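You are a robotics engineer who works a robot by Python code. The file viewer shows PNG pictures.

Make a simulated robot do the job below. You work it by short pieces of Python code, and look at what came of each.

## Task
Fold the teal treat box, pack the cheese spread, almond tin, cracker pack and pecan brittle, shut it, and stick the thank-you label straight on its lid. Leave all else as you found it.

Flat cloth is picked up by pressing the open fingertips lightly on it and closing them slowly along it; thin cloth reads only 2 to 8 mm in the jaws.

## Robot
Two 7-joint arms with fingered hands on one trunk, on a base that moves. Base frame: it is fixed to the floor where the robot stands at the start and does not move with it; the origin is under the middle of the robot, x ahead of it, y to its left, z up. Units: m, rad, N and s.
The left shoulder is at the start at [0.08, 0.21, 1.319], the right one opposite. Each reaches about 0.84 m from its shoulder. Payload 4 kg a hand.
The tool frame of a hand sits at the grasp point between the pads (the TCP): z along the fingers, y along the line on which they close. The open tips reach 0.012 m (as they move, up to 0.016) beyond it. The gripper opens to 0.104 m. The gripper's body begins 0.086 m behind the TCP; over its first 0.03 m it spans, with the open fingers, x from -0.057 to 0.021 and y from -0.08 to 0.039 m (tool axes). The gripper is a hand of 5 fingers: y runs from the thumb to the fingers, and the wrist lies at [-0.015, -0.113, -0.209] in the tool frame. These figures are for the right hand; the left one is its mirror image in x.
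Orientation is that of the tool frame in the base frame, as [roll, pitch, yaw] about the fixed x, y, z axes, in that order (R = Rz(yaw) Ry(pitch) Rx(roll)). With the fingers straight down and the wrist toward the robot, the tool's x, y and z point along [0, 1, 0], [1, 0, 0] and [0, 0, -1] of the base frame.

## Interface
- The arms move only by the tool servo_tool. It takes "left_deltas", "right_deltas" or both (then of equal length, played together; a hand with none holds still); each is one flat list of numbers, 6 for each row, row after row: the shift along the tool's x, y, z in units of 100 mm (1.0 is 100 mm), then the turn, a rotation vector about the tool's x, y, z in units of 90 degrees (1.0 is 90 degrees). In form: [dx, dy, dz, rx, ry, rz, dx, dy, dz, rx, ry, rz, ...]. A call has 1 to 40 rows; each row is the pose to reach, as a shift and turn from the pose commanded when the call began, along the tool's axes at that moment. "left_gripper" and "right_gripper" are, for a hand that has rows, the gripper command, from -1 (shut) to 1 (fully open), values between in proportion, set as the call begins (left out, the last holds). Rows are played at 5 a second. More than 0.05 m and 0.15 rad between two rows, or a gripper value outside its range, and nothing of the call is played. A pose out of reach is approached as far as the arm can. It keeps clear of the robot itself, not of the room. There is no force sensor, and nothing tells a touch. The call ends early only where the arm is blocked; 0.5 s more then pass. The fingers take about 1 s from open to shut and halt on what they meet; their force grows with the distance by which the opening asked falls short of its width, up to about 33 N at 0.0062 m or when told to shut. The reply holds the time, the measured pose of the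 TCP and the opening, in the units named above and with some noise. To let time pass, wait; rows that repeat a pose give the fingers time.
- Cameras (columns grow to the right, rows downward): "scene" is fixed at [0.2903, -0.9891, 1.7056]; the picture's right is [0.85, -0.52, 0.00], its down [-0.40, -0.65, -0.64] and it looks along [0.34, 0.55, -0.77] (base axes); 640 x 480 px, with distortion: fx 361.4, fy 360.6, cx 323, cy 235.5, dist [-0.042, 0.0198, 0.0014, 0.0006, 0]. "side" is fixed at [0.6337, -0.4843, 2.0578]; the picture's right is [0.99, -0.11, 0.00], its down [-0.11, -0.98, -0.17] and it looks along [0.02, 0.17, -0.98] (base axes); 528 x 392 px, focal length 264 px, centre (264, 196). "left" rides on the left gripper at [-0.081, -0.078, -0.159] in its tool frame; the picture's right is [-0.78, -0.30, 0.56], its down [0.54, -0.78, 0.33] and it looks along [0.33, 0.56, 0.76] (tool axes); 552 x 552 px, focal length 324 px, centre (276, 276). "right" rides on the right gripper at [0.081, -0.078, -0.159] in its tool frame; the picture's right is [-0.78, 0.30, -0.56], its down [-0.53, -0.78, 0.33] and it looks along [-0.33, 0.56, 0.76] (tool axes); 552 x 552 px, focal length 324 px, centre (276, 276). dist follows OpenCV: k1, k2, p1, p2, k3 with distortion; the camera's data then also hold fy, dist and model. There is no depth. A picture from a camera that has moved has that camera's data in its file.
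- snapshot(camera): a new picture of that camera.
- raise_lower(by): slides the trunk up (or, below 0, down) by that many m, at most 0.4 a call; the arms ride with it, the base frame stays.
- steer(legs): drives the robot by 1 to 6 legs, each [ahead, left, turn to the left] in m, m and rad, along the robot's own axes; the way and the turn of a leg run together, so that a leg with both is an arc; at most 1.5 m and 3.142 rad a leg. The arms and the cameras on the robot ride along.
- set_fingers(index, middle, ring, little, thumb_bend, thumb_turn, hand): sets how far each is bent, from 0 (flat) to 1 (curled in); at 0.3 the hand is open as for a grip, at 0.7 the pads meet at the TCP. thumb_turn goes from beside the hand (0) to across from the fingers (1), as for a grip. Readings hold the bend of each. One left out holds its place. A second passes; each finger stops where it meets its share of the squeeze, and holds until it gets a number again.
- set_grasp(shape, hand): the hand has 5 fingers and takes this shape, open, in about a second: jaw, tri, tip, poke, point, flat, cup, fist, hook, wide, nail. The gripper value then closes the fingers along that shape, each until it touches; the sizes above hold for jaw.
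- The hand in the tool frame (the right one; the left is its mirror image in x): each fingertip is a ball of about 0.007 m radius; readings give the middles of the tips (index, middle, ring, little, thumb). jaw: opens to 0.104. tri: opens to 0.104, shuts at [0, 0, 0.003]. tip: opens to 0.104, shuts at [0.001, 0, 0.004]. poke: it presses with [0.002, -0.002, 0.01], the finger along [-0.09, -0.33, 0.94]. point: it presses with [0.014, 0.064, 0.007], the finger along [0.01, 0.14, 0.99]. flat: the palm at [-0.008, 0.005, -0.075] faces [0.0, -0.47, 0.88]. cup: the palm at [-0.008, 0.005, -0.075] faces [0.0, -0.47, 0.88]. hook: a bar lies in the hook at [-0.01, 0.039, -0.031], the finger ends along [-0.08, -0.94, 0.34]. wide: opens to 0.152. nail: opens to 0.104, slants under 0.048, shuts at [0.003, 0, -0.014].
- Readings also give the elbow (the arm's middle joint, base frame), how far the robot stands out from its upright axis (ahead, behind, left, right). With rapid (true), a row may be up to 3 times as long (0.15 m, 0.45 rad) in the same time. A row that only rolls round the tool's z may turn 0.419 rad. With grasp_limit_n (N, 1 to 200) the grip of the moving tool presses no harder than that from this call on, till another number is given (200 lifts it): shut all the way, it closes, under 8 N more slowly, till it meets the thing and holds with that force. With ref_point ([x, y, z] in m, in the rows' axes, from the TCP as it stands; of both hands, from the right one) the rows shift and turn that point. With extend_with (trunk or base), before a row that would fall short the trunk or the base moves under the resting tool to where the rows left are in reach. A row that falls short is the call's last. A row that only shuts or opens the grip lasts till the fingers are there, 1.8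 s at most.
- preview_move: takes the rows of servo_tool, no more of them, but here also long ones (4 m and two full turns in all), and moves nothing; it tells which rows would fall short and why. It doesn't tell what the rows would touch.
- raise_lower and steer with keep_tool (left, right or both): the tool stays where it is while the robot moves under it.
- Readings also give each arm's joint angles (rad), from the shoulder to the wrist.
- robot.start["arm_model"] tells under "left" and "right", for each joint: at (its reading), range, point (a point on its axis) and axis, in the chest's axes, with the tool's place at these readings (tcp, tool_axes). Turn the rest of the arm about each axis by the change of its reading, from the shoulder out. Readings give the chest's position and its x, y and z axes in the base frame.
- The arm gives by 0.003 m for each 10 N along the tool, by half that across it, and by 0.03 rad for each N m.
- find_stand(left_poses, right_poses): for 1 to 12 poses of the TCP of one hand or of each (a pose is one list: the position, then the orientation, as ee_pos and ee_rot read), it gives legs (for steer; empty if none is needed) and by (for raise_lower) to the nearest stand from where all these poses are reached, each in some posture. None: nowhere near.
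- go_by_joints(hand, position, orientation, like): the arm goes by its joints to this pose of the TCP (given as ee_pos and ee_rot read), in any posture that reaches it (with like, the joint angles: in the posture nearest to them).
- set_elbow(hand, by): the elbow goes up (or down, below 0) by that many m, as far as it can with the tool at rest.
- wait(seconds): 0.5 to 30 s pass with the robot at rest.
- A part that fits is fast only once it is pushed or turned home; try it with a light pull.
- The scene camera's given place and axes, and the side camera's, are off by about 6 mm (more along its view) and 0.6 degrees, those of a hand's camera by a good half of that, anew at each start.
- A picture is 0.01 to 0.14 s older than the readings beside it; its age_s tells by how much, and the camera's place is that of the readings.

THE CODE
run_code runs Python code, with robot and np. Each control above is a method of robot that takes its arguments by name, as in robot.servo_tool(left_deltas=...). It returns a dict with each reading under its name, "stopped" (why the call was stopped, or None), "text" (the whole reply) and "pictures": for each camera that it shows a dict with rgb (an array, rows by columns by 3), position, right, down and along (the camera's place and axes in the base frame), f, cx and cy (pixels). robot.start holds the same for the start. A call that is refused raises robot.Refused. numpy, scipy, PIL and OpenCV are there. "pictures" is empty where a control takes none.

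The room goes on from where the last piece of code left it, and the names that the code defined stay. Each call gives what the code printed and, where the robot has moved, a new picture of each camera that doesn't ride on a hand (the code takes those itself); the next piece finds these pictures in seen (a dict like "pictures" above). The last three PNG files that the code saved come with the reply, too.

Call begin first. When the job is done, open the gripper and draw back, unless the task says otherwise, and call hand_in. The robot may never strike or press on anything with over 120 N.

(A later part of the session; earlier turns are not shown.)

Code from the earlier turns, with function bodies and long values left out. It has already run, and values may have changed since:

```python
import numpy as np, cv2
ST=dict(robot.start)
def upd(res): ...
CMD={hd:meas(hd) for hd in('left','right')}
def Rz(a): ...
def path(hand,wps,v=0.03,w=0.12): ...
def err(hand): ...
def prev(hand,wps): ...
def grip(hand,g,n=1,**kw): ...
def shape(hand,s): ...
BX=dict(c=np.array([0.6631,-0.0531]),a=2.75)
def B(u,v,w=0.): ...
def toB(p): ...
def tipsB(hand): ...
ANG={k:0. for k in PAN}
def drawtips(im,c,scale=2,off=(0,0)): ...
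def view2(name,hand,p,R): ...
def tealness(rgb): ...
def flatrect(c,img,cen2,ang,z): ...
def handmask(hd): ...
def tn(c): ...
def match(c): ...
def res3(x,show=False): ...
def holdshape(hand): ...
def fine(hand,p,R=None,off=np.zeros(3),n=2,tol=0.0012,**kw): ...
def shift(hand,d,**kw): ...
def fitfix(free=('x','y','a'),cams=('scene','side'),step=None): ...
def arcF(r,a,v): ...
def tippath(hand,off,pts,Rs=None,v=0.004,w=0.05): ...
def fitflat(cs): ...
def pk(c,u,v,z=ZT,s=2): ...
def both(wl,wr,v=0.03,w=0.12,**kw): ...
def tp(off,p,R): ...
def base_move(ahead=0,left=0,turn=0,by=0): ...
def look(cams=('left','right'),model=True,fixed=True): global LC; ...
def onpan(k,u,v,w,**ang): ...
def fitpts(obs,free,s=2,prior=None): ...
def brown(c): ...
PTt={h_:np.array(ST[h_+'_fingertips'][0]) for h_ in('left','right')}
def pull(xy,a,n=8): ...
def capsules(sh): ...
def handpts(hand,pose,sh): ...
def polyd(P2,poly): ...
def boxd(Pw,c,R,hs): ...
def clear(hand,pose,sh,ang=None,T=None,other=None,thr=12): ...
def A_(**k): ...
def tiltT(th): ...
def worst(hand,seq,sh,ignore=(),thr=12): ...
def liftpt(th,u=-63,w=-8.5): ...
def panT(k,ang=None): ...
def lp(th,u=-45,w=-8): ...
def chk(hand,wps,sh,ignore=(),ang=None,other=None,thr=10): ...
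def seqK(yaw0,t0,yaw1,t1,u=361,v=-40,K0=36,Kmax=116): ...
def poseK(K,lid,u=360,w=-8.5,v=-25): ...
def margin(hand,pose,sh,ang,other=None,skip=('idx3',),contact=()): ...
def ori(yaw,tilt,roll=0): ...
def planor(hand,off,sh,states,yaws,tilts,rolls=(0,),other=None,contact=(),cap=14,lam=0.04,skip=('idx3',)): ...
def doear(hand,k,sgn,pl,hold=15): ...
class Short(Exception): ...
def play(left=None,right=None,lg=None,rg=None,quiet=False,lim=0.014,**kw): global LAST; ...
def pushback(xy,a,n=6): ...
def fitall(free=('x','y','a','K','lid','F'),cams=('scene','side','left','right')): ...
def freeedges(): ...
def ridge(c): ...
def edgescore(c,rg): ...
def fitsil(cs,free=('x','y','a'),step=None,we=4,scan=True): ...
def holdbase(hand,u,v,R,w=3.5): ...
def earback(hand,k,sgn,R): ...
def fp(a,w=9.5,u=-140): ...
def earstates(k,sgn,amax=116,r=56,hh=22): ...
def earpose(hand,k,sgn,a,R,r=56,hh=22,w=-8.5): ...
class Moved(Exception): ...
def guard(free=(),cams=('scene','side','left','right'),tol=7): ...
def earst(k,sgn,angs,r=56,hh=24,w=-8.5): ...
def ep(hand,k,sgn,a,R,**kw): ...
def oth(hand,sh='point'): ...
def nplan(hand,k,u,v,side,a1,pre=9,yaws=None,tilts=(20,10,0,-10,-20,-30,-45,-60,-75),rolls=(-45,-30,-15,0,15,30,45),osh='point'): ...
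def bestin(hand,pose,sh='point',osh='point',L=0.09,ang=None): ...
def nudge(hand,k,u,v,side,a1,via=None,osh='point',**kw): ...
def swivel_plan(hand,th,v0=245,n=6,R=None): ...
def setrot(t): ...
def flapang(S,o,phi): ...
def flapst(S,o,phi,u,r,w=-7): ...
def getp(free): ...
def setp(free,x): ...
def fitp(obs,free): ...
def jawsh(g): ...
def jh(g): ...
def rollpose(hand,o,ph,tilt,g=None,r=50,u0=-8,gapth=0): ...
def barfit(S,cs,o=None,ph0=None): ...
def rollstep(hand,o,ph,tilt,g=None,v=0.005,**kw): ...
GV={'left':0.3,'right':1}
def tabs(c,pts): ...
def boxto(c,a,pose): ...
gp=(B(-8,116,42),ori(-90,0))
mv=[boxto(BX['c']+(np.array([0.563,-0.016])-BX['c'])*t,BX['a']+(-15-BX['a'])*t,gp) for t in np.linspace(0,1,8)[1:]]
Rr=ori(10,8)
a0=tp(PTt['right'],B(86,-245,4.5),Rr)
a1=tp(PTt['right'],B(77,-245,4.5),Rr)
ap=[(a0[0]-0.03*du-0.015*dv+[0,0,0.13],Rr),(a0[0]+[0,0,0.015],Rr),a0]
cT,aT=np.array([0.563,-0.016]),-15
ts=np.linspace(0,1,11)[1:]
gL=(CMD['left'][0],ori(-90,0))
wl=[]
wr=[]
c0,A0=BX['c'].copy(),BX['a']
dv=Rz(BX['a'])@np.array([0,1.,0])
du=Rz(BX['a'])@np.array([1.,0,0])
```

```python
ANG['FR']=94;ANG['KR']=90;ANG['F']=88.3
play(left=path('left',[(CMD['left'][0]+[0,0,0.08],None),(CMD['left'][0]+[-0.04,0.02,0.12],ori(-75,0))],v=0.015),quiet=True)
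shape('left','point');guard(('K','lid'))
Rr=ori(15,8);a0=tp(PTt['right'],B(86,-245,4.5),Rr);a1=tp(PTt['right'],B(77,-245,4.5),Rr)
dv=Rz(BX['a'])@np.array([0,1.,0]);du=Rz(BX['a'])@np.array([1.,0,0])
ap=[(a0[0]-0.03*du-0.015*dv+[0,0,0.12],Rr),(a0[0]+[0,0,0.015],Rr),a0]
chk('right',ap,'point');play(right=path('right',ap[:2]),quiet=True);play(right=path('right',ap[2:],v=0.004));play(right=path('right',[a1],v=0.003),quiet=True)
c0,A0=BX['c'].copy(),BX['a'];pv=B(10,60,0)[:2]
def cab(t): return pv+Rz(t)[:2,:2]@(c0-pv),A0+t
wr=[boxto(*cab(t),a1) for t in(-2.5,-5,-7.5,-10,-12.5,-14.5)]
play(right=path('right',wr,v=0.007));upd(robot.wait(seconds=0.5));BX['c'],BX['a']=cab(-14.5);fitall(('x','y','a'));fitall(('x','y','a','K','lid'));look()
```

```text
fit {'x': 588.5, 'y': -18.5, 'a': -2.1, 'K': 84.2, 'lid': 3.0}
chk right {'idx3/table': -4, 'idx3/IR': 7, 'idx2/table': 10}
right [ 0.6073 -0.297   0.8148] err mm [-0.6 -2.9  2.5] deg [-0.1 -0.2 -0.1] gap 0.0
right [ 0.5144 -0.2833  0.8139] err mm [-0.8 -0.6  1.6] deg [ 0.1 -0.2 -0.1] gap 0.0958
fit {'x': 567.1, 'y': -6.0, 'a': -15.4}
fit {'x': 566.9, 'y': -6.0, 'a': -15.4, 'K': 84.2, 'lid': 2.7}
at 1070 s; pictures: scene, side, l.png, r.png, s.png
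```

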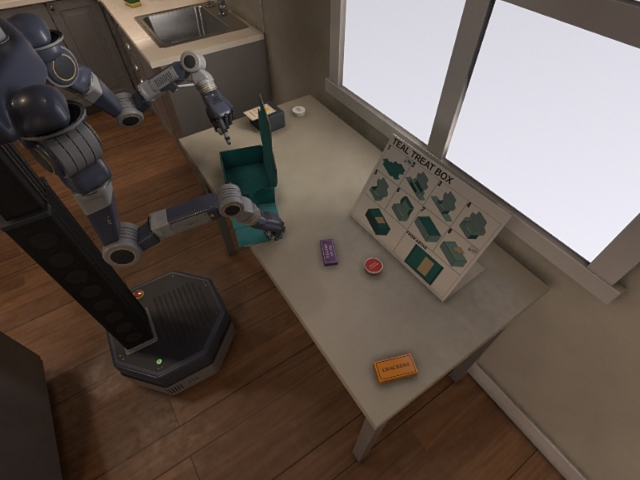

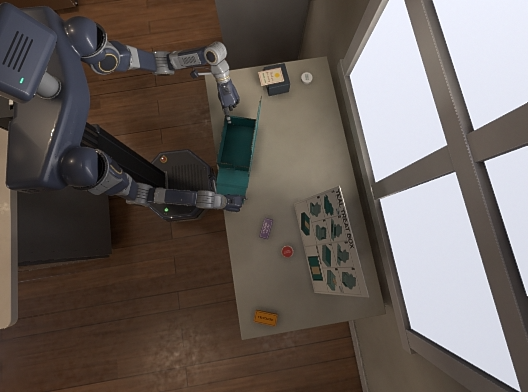

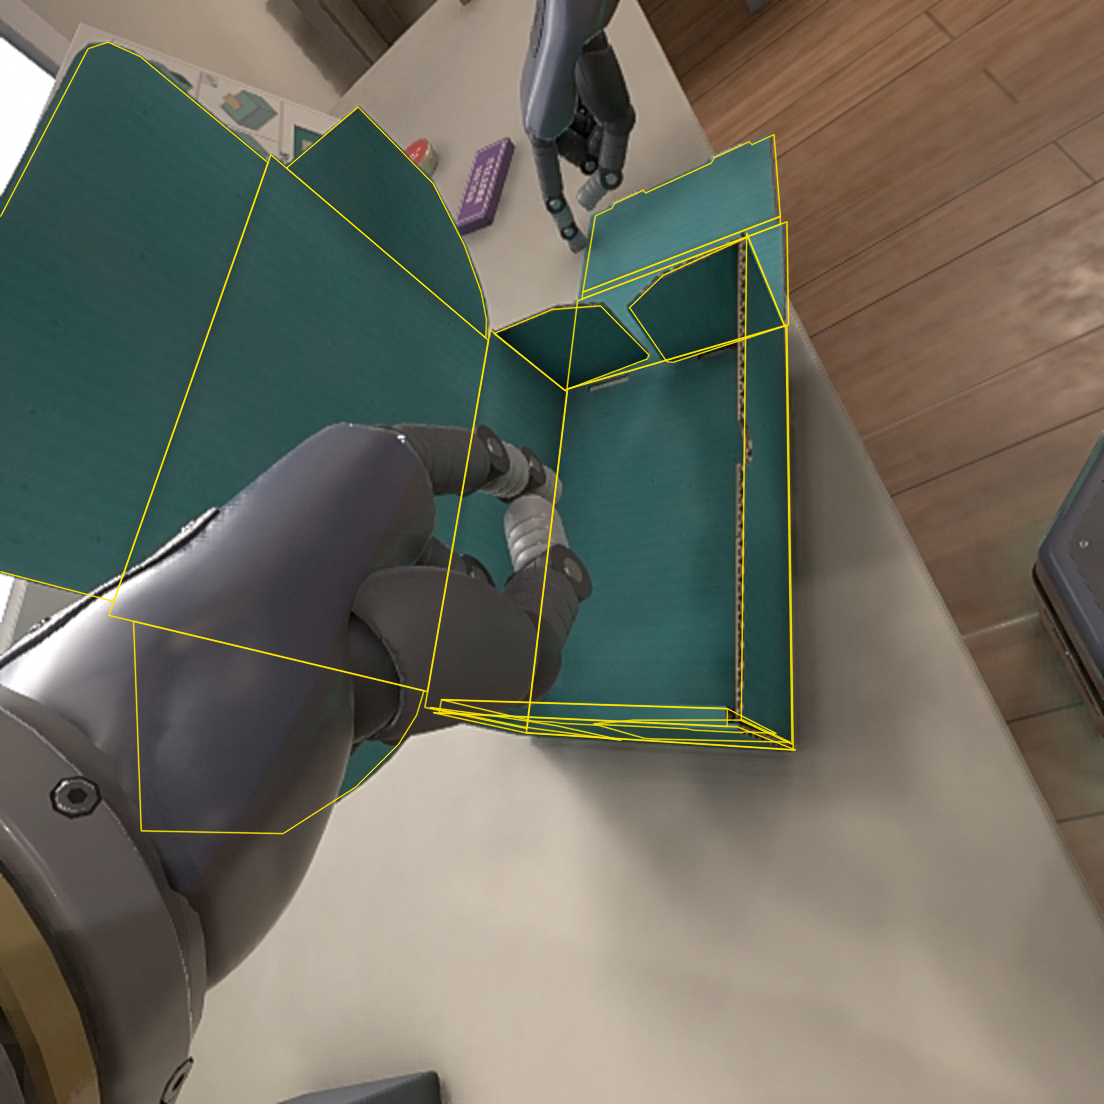

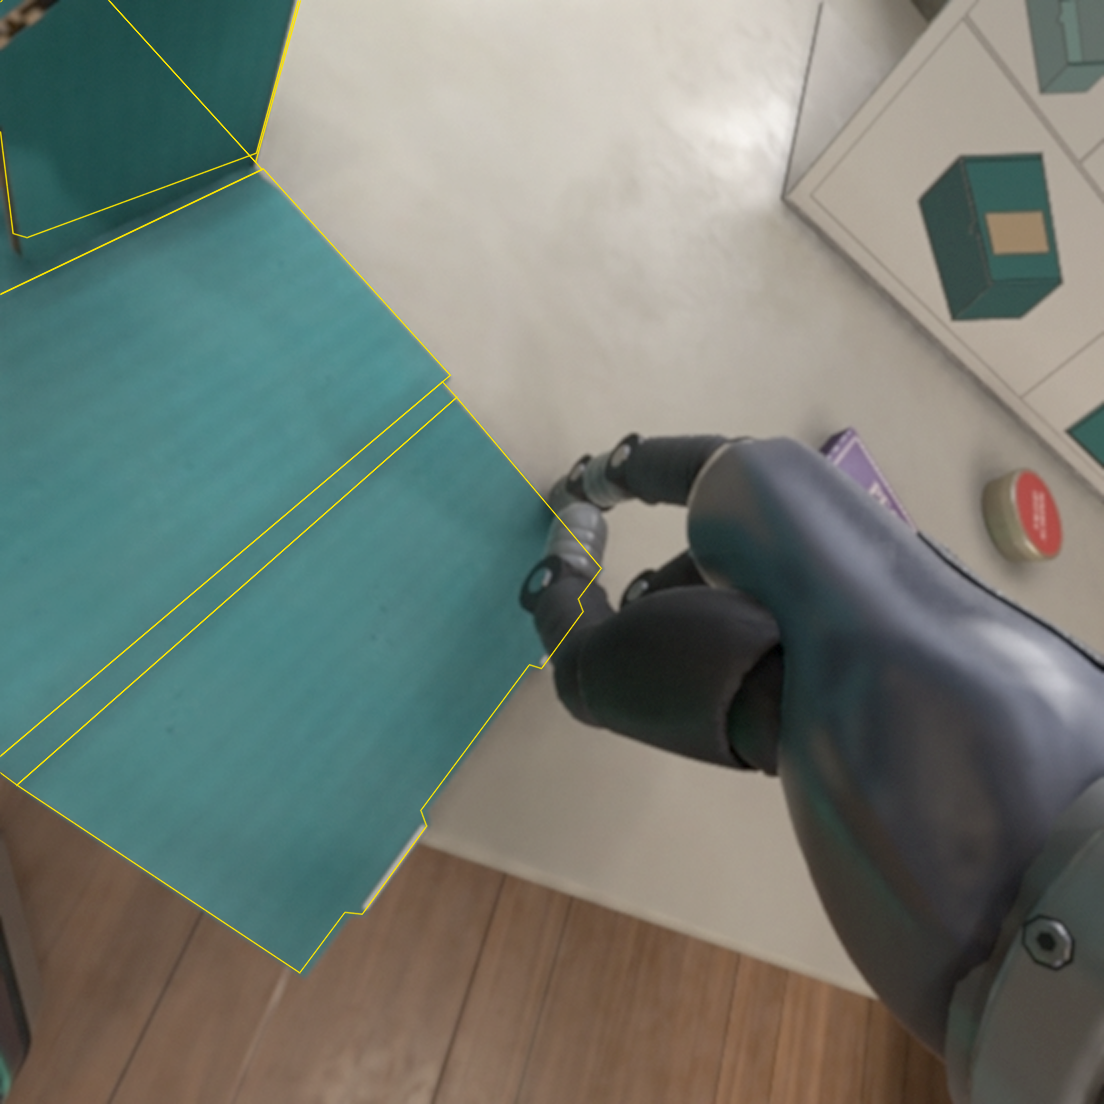

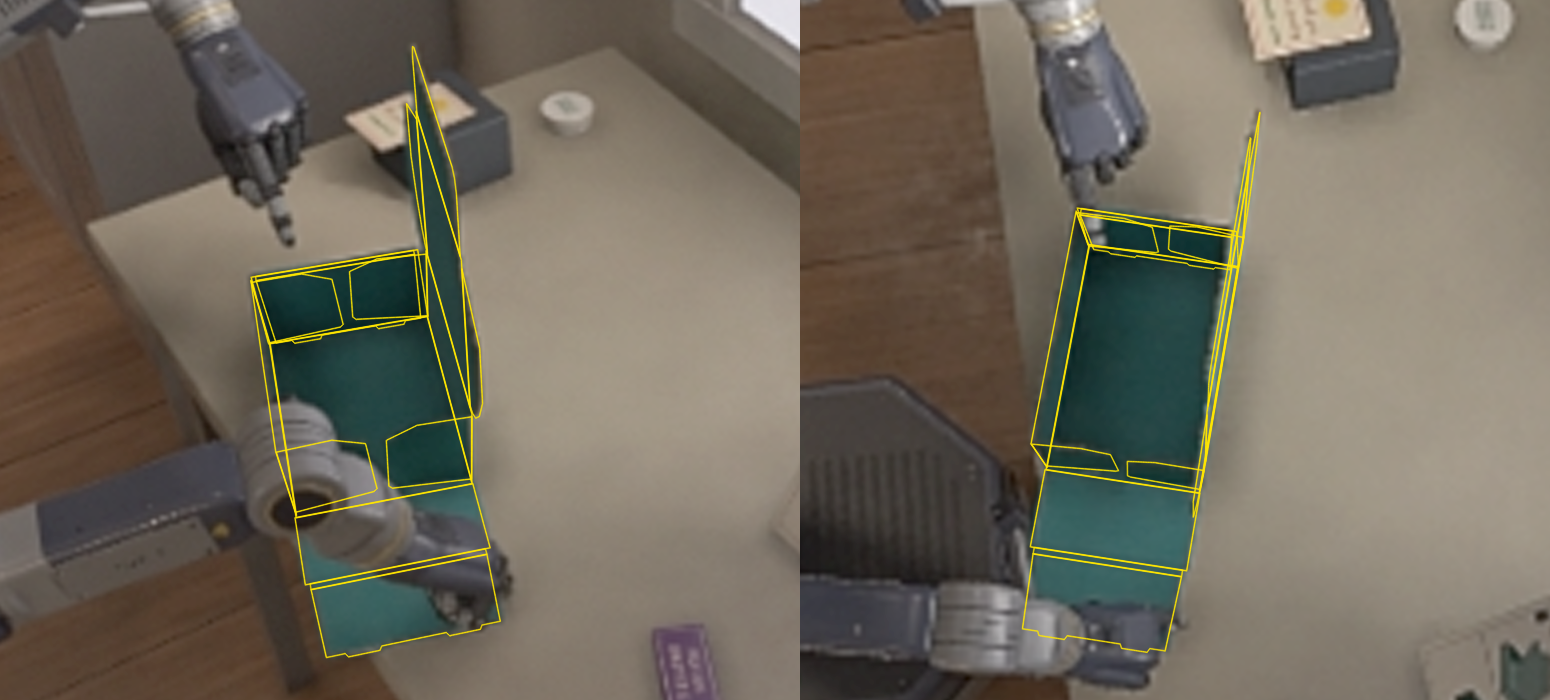

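```python
dv=Rz(BX['a'])@np.array([0,1.,0]);du=Rz(BX['a'])@np.array([1.,0,0])
play(right=path('right',[(CMD['right'][0]+0.006*du+[0,0,0.008],None),(CMD['right'][0]-0.03*dv+[0,0,0.10],None)],v=0.015),quiet=True)
ANG['lid']=0;ANG['K']=86.5
Rh=ori(-66,6);print(clear('left',tp(PTt['left'],B(-4,-8,3.5),Rh),'point',thr=20))
holdbase('left',-4,-8,Rh);upd(robot.wait(seconds=0.5));guard(('K','F'))
via=[tp(PTt['right'],B(-20,-190,160),ori(40,0,10))]
nudge('right','FR',-76-52,-(117+58),1,86,via=via,yaws=range(15,91,15))
upd(robot.wait(seconds=0.5));guard(('K','F','FR','KR'));look(('left',),fixed=False)
```

```text
{'idx3/base': -7, 'idx3/table': -4, 'idx2/base': 7, 'idx2/table': 10}
chk left {}
left [0.5663 0.0555 0.8132] err mm [1.2 4.3 3.2] deg [-1.3 -0.1 -0. ] gap 0.0
fit {'x': 567.1, 'y': -6.6, 'a': -15.5, 'K': 86.1, 'F': 88.9}
[((75, 20, 15), 8), ((75, 20, 15), 11)]
way in [0.12 0.43 0.89] 16
chk right {'th3/FR': 8, 'idx3/FR': 9}
every row is in reach
right fingertips at the last pose, as now bent (base frame): [[0.518, -0.111, 0.854], [0.532, -0.171, 0.923], [0.545, -0.18, 0.925], [0.557, -0.186, 0.925], [0.513, -0.131, 0.89]]
tip [ -20.1 -113.5   54.1] wanted [ -18.5058 -112.0678   54.0951]
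fit {'x': 567.1, 'y': -4.8, 'a': -15.2, 'K': 87.2, 'F': 88.7, 'FR': 84.5, 'KR': 87.7}
at 1085 s; pictures: scene, side, l.png
```

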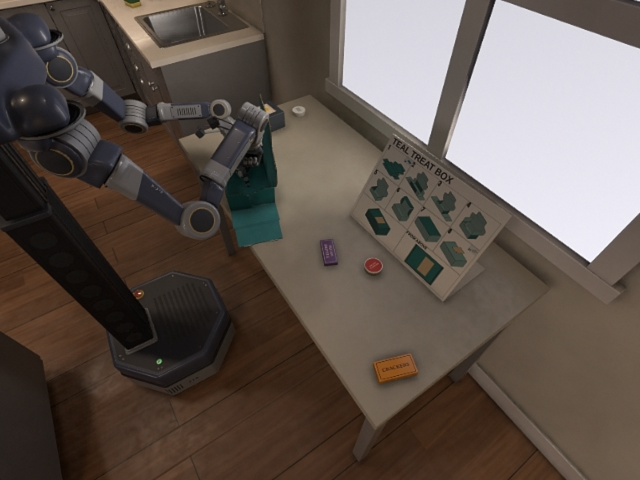

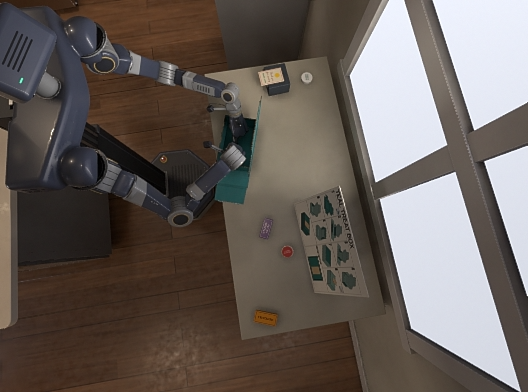

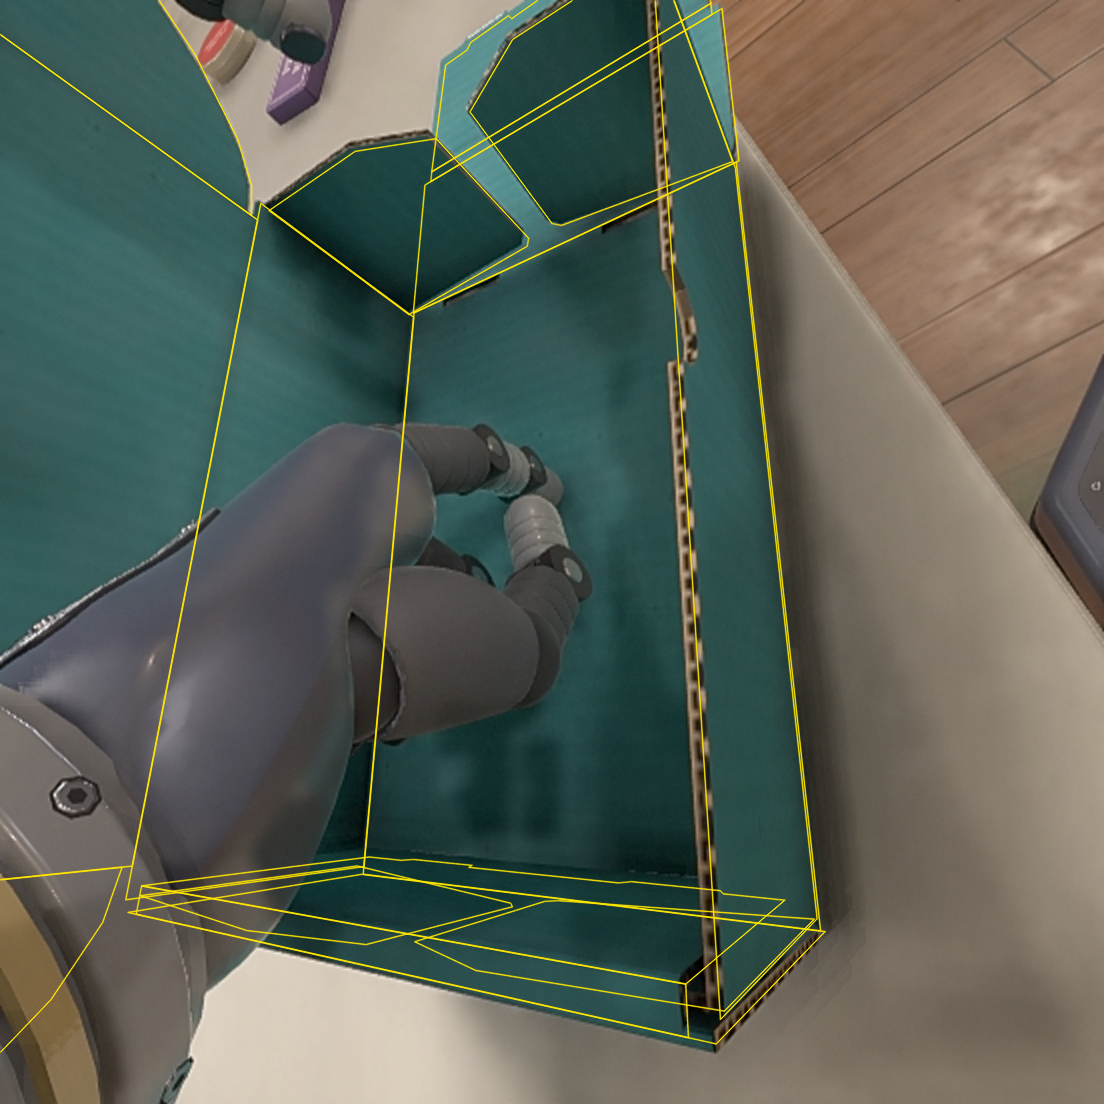

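```python
stA=[flapst('R',0,0,-57,58,-17),flapst('R',0,0,-57,58),flapst('R',6,8,-57,58),flapst('R',14,14,-52,56),flapst('R',28,18,-38,54),flapst('R',45,20,-28,52),flapst('R',62,22,-22,52),flapst('R',78,24,-20,52),flapst('R',90,35,-20,52),flapst('R',90,60,-20,52),flapst('R',90,85,-20,52),flapst('R',90,100,-18,52),flapst('R',90,114,-18,52)]
OA=[(45,-75,60),(45,-75,60),(52,-82,60),(58,-88,60),(60,-90,45),(60,-75,30),(60,-60,15),(60,-45,0),(60,-30,0),(60,-15,0),(62,-10,0),(70,5,0),(75,15,0)]
plA=[tp(PTt['right'],q,ori(*o)) for (q,a),o in zip(stA,OA)]
for p,(q,a) in zip(plA,stA): print(toB(q),clear('right',p,'point',a,other=oth('right')))
R0=plA[0][1]
ap=[tp(PTt['right'],B(-40,-230,170),ori(45,-20,20)),(plA[0][0]+[-0.03,-0.03,0.15],R0),(plA[0][0]+[-0.05,-0.02,0.0],R0),plA[0]]
chk('right',ap,'point',other=oth('right'));_=prev('right',ap+plA[1:])
```

```text
[ -57.  -263.5  -17. ] {'idx2/IR': 6, 'idx3/IR': 7, 'idx3/table': 10}
[ -57.  -263.5   -7. ] {'idx2/IR': -4, 'idx3/IR': -3, 'idx1/IR': 9, 'idx3/table': 10}
[ -57.     -263.181    16.6556] {'idx3/IR': 0, 'idx2/IR': 0}
[ -52.     -255.9225   41.668 ] {'idx3/IR': 0, 'idx2/IR': 5}
[ -38.     -238.2103   75.2871] {'idx3/IR': 0, 'idx2/IR': 8}
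[ -28.     -208.8163  105.933 ] {'idx3/IR': -1, 'idx2/IR': 8}
[ -22.     -172.3803  127.8478] {'idx3/IR': -1, 'idx2/IR': 8}
[ -20.     -133.4388  137.3006] {'idx3/IR': -1, 'idx2/IR': 8}
[-20.     -94.7727 133.3837] {'idx3/IR': -1, 'idx2/IR': 10}
[-20.     -75.7167 118.5574] {'idx3/IR': -1, 'idx2/IR': 12}
[-20.     -64.5038  97.294 ] {'idx3/IR': -1}
[-18.     -62.4215  83.0269] {'idx3/IR': -1}
[-18.     -63.7904  69.6982] {'idx3/IR': -1}
chk right {'idx2/IR': 6, 'idx3/IR': 7, 'idx3/table': 10}
every row is in reach
right fingertips at the last pose, as now bent (base frame): [[0.531, -0.063, 0.869], [0.525, -0.119, 0.943], [0.538, -0.127, 0.949], [0.549, -0.134, 0.953], [0.516, -0.081, 0.903]]
at 1085 s; pictures: scene, side
```

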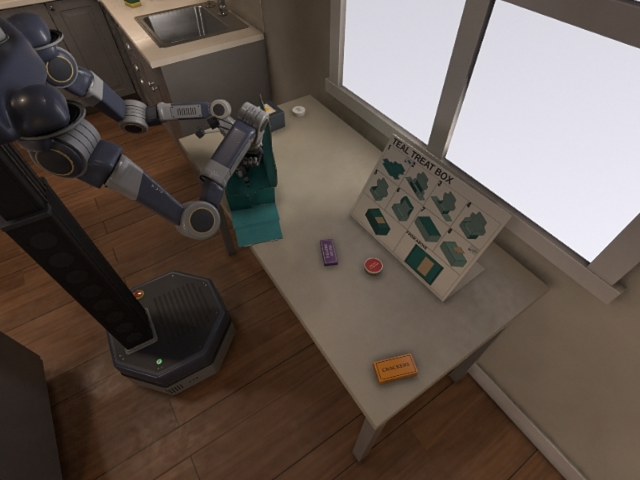

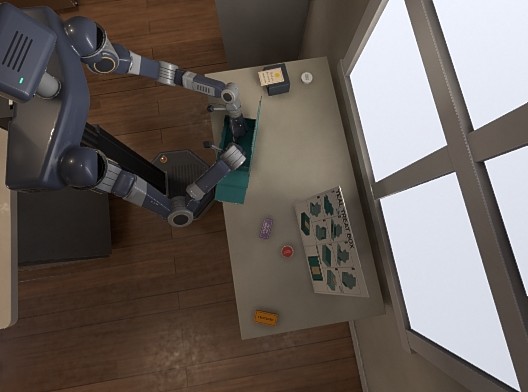

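```python
play(right=path('right',ap[:3]));play(right=path('right',ap[3:],v=0.012));print(tipsB('right')[0])
play(right=path('right',plA[1:4],v=0.008,w=0.08));ANG.update(flapang('R',14,14));guard(('OR','phR'))
play(right=path('right',plA[4:6],v=0.008,w=0.08));ANG.update(flapang('R',46,15));guard(('OR','phR'));look(('right',))
```

```text
right [ 0.3544 -0.2347  0.7401] err mm [-2.2 -2.2  0.1] deg [-0.  -0.2 -0.1] gap 0.0001
right [ 0.4055 -0.2125  0.7402] err mm [-1.1  0.   0.2] deg [-0.3 -0.   0. ] gap 0.0001
[ -57.7 -263.2  -17.3]
right [ 0.414  -0.2046  0.8001] err mm [-2.3  0.1  2.4] deg [0.1 0.2 0.2] gap 0.0959
fit {'x': 567.3, 'y': -5.2, 'a': -15.2, 'OR': 13.5, 'phR': 15.2}
right [ 0.458  -0.1988  0.8462] err mm [-3.2 -1.6  0.3] deg [-0.   0.1  0.1] gap 0.0959
fit {'x': 567.4, 'y': -4.7, 'a': -15.3, 'OR': 47.6, 'phR': 14.7}
at 1097 s; pictures: scene, side, r.png, s.png
```

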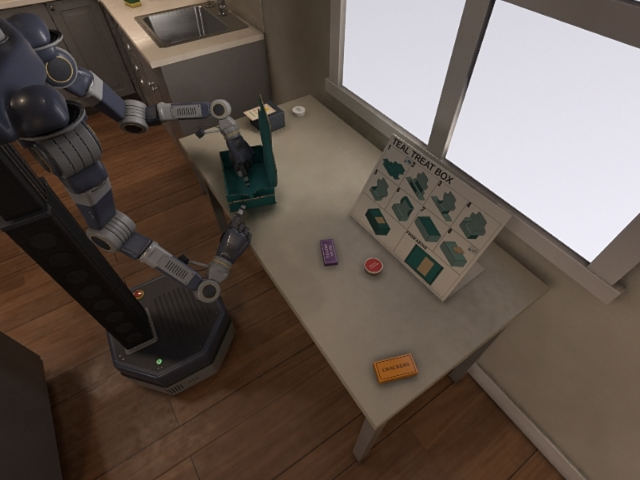

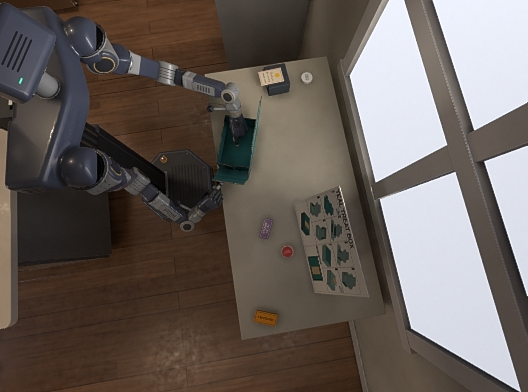

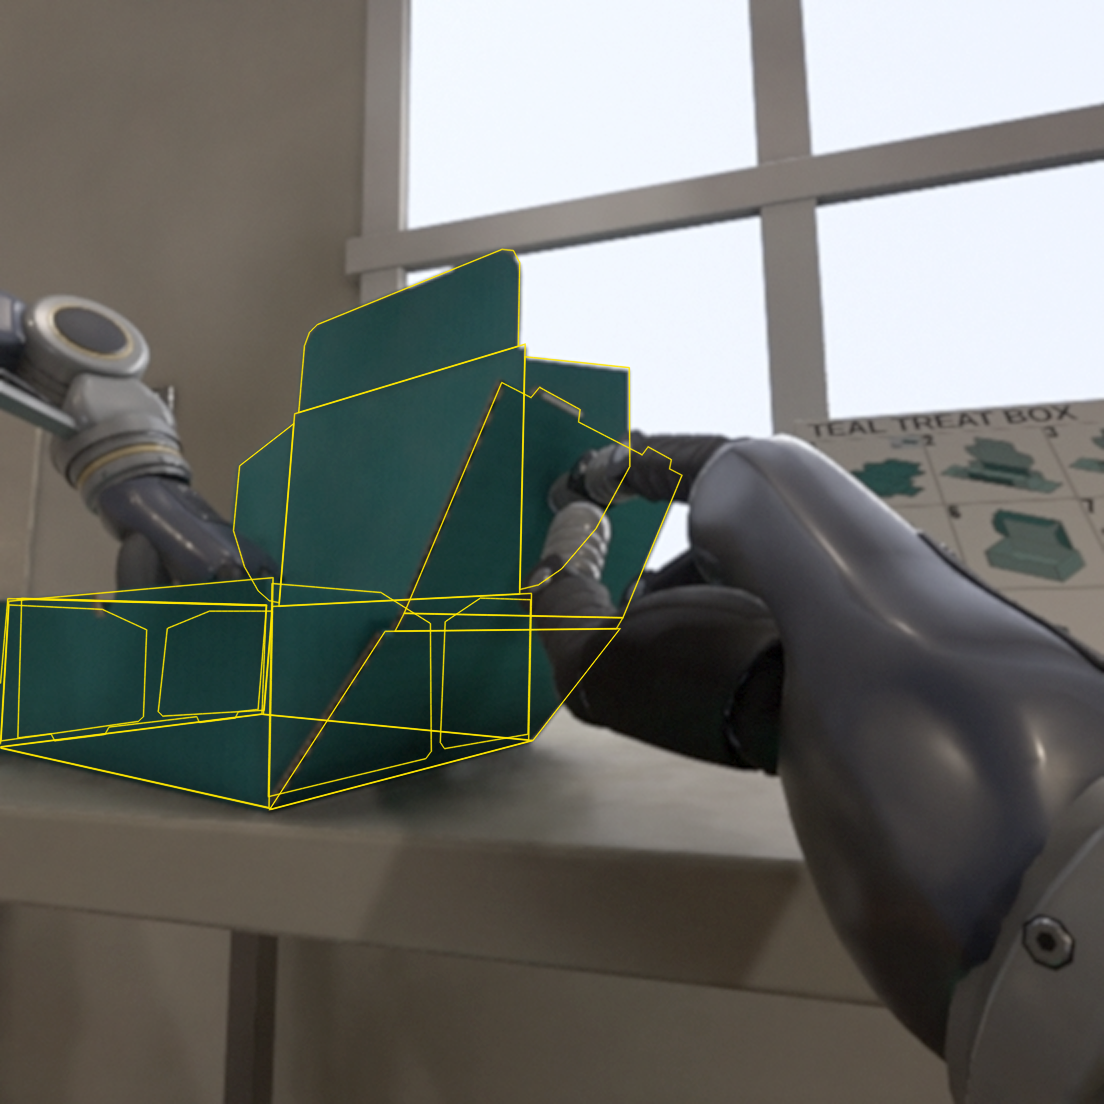

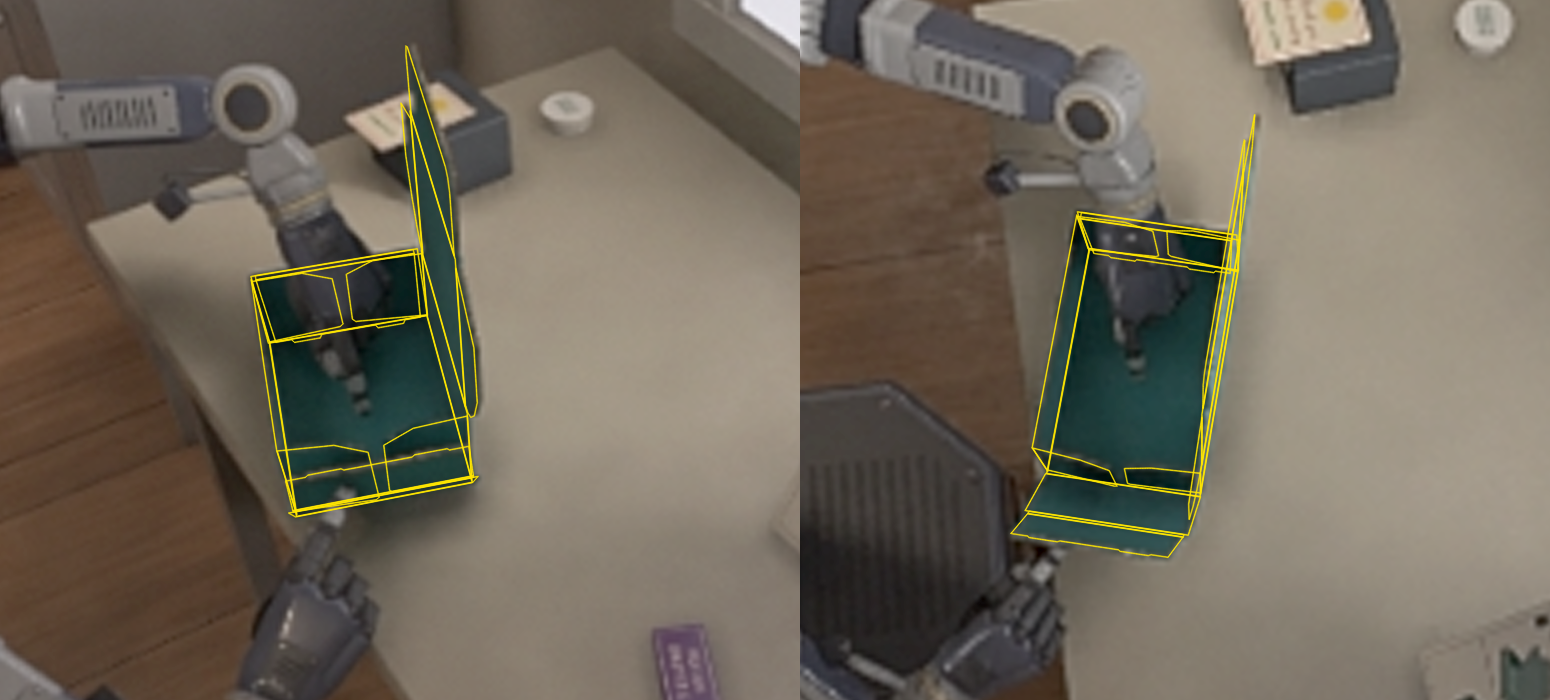

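```python
for i,(o,ph) in((6,(64,15)),(7,(81,16)),(8,(91,34)),(9,(91,59)),(10,(91,84))):
    play(right=path('right',plA[i:i+1],v=0.008,w=0.08),quiet=True);ANG.update(flapang('R',o,ph));guard(('OR','phR') if i<9 else ())
play(right=path('right',plA[11:],v=0.005,w=0.08));ANG.update(flapang('R',91,114));guard(());look(fixed=False)
```

```text
fit {'x': 567.4, 'y': -5.4, 'a': -15.3, 'OR': 65.5, 'phR': 15.4}
fit {'x': 567.0, 'y': -5.2, 'a': -15.5, 'OR': 82.6, 'phR': 14.8}
fit {'x': 567.1, 'y': -5.8, 'a': -15.6, 'OR': 90.2, 'phR': 32.6}
fit {'x': 567.2, 'y': -5.2, 'a': -15.3}
fit {'x': 566.9, 'y': -5.1, 'a': -15.4}
right [ 0.5137 -0.1227  0.8849] err mm [-0.9 -1.6 -0.1] deg [ 0.2 -0.2 -0. ] gap 0.096
fit {'x': 566.2, 'y': -4.9, 'a': -15.3}
at 1105 s; pictures: scene, side, l.png, r.png
```

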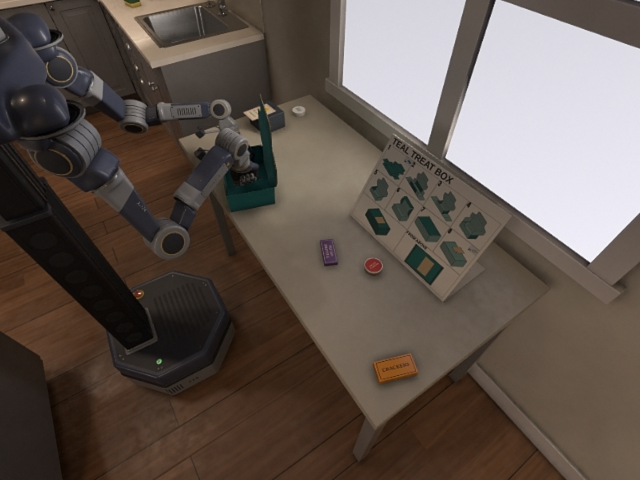

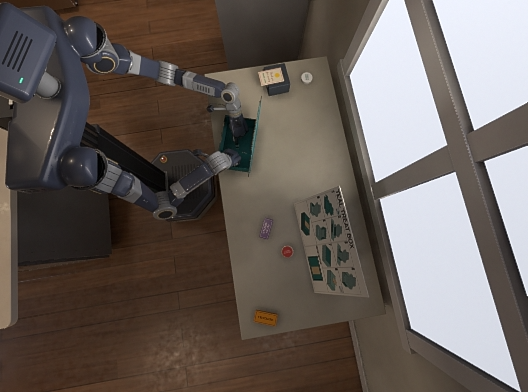

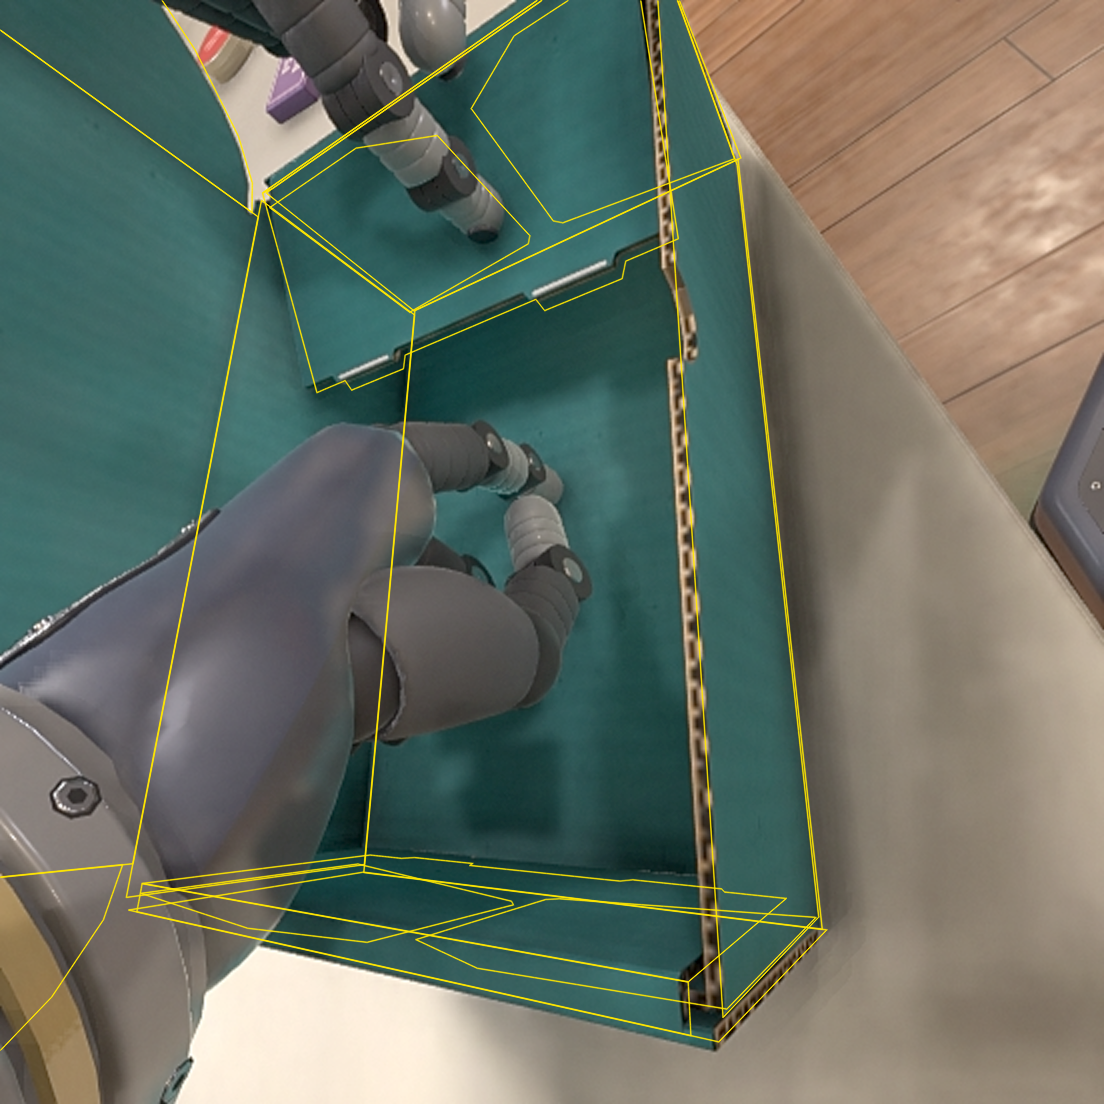

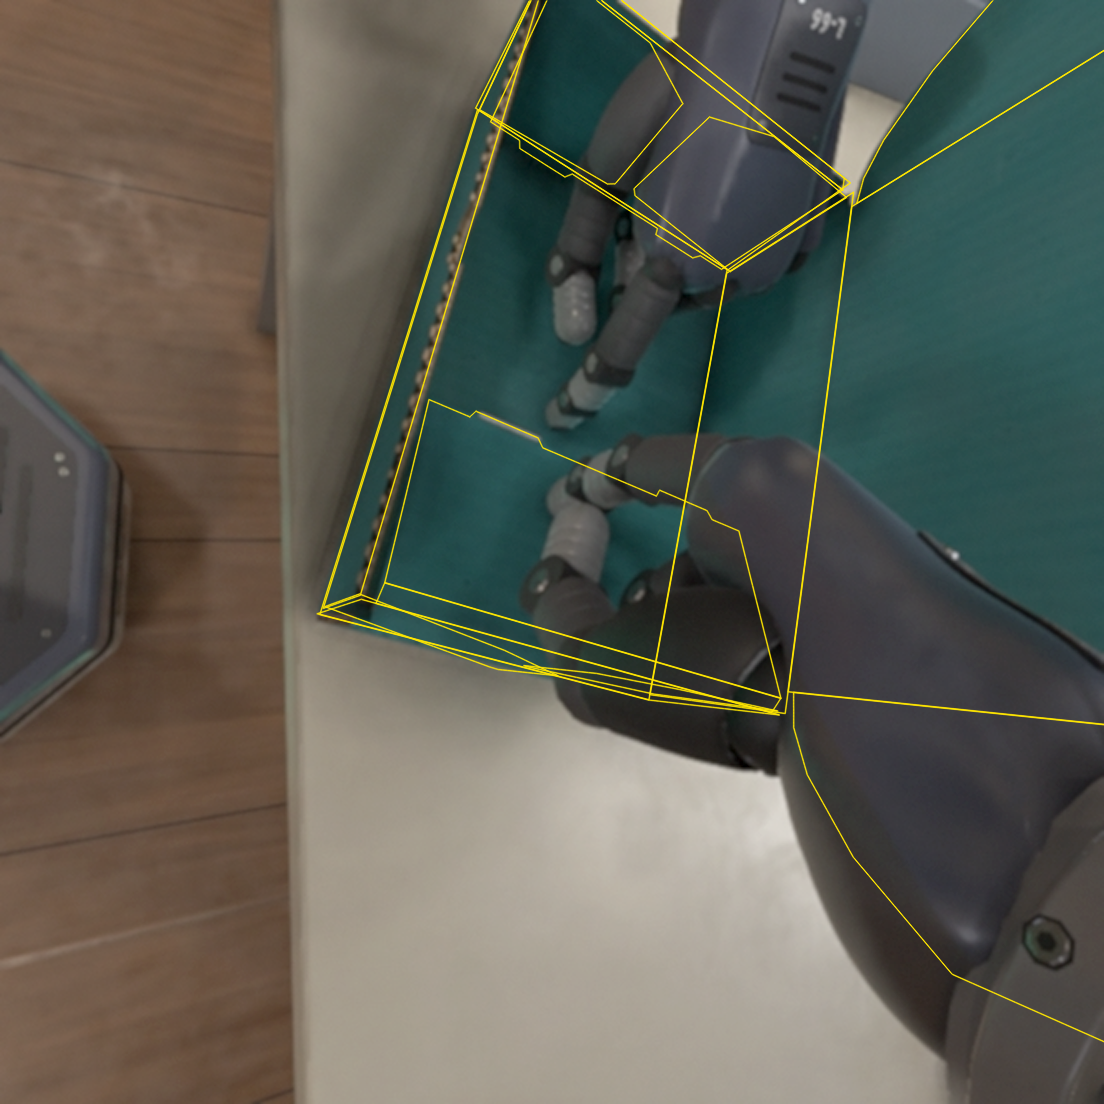

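```python
upd(robot.wait(seconds=10))
R=plA[-1][1];R2=ori(70,-20)
ps=[tp(PTt['right'],flapst('R',o,ph,-18,52)[0],Rr_) for o,ph,Rr_ in((90,100,R),(88,80,ori(70,0)),(80,65,R2),(70,55,R2),(60,45,ori(70,-35)))]
ps+=[(ps[-1][0]-0.05*dv+[0,0,0.05],ps[-1][1])]
play(right=path('right',ps,v=0.008,w=0.08),quiet=True);upd(robot.wait(seconds=0.5))
shape('right','jaw');grip('right',0.3,3);GV['right']=0.3;print(np.round(np.array(ST['right_fingertips'])*1000))
ANG.update(flapang('R',71,79));guard(());look()
```

```text
[[  7.  40.   4.]
 [-11.  42.   4.]
 [-28.  42.   0.]
 [-42.  43. -12.]
 [  1. -41.   3.]]
fit {'x': 566.8, 'y': -4.9, 'a': -15.4}
at 1124 s; pictures: scene, side, l.png, r.png, s.png
```

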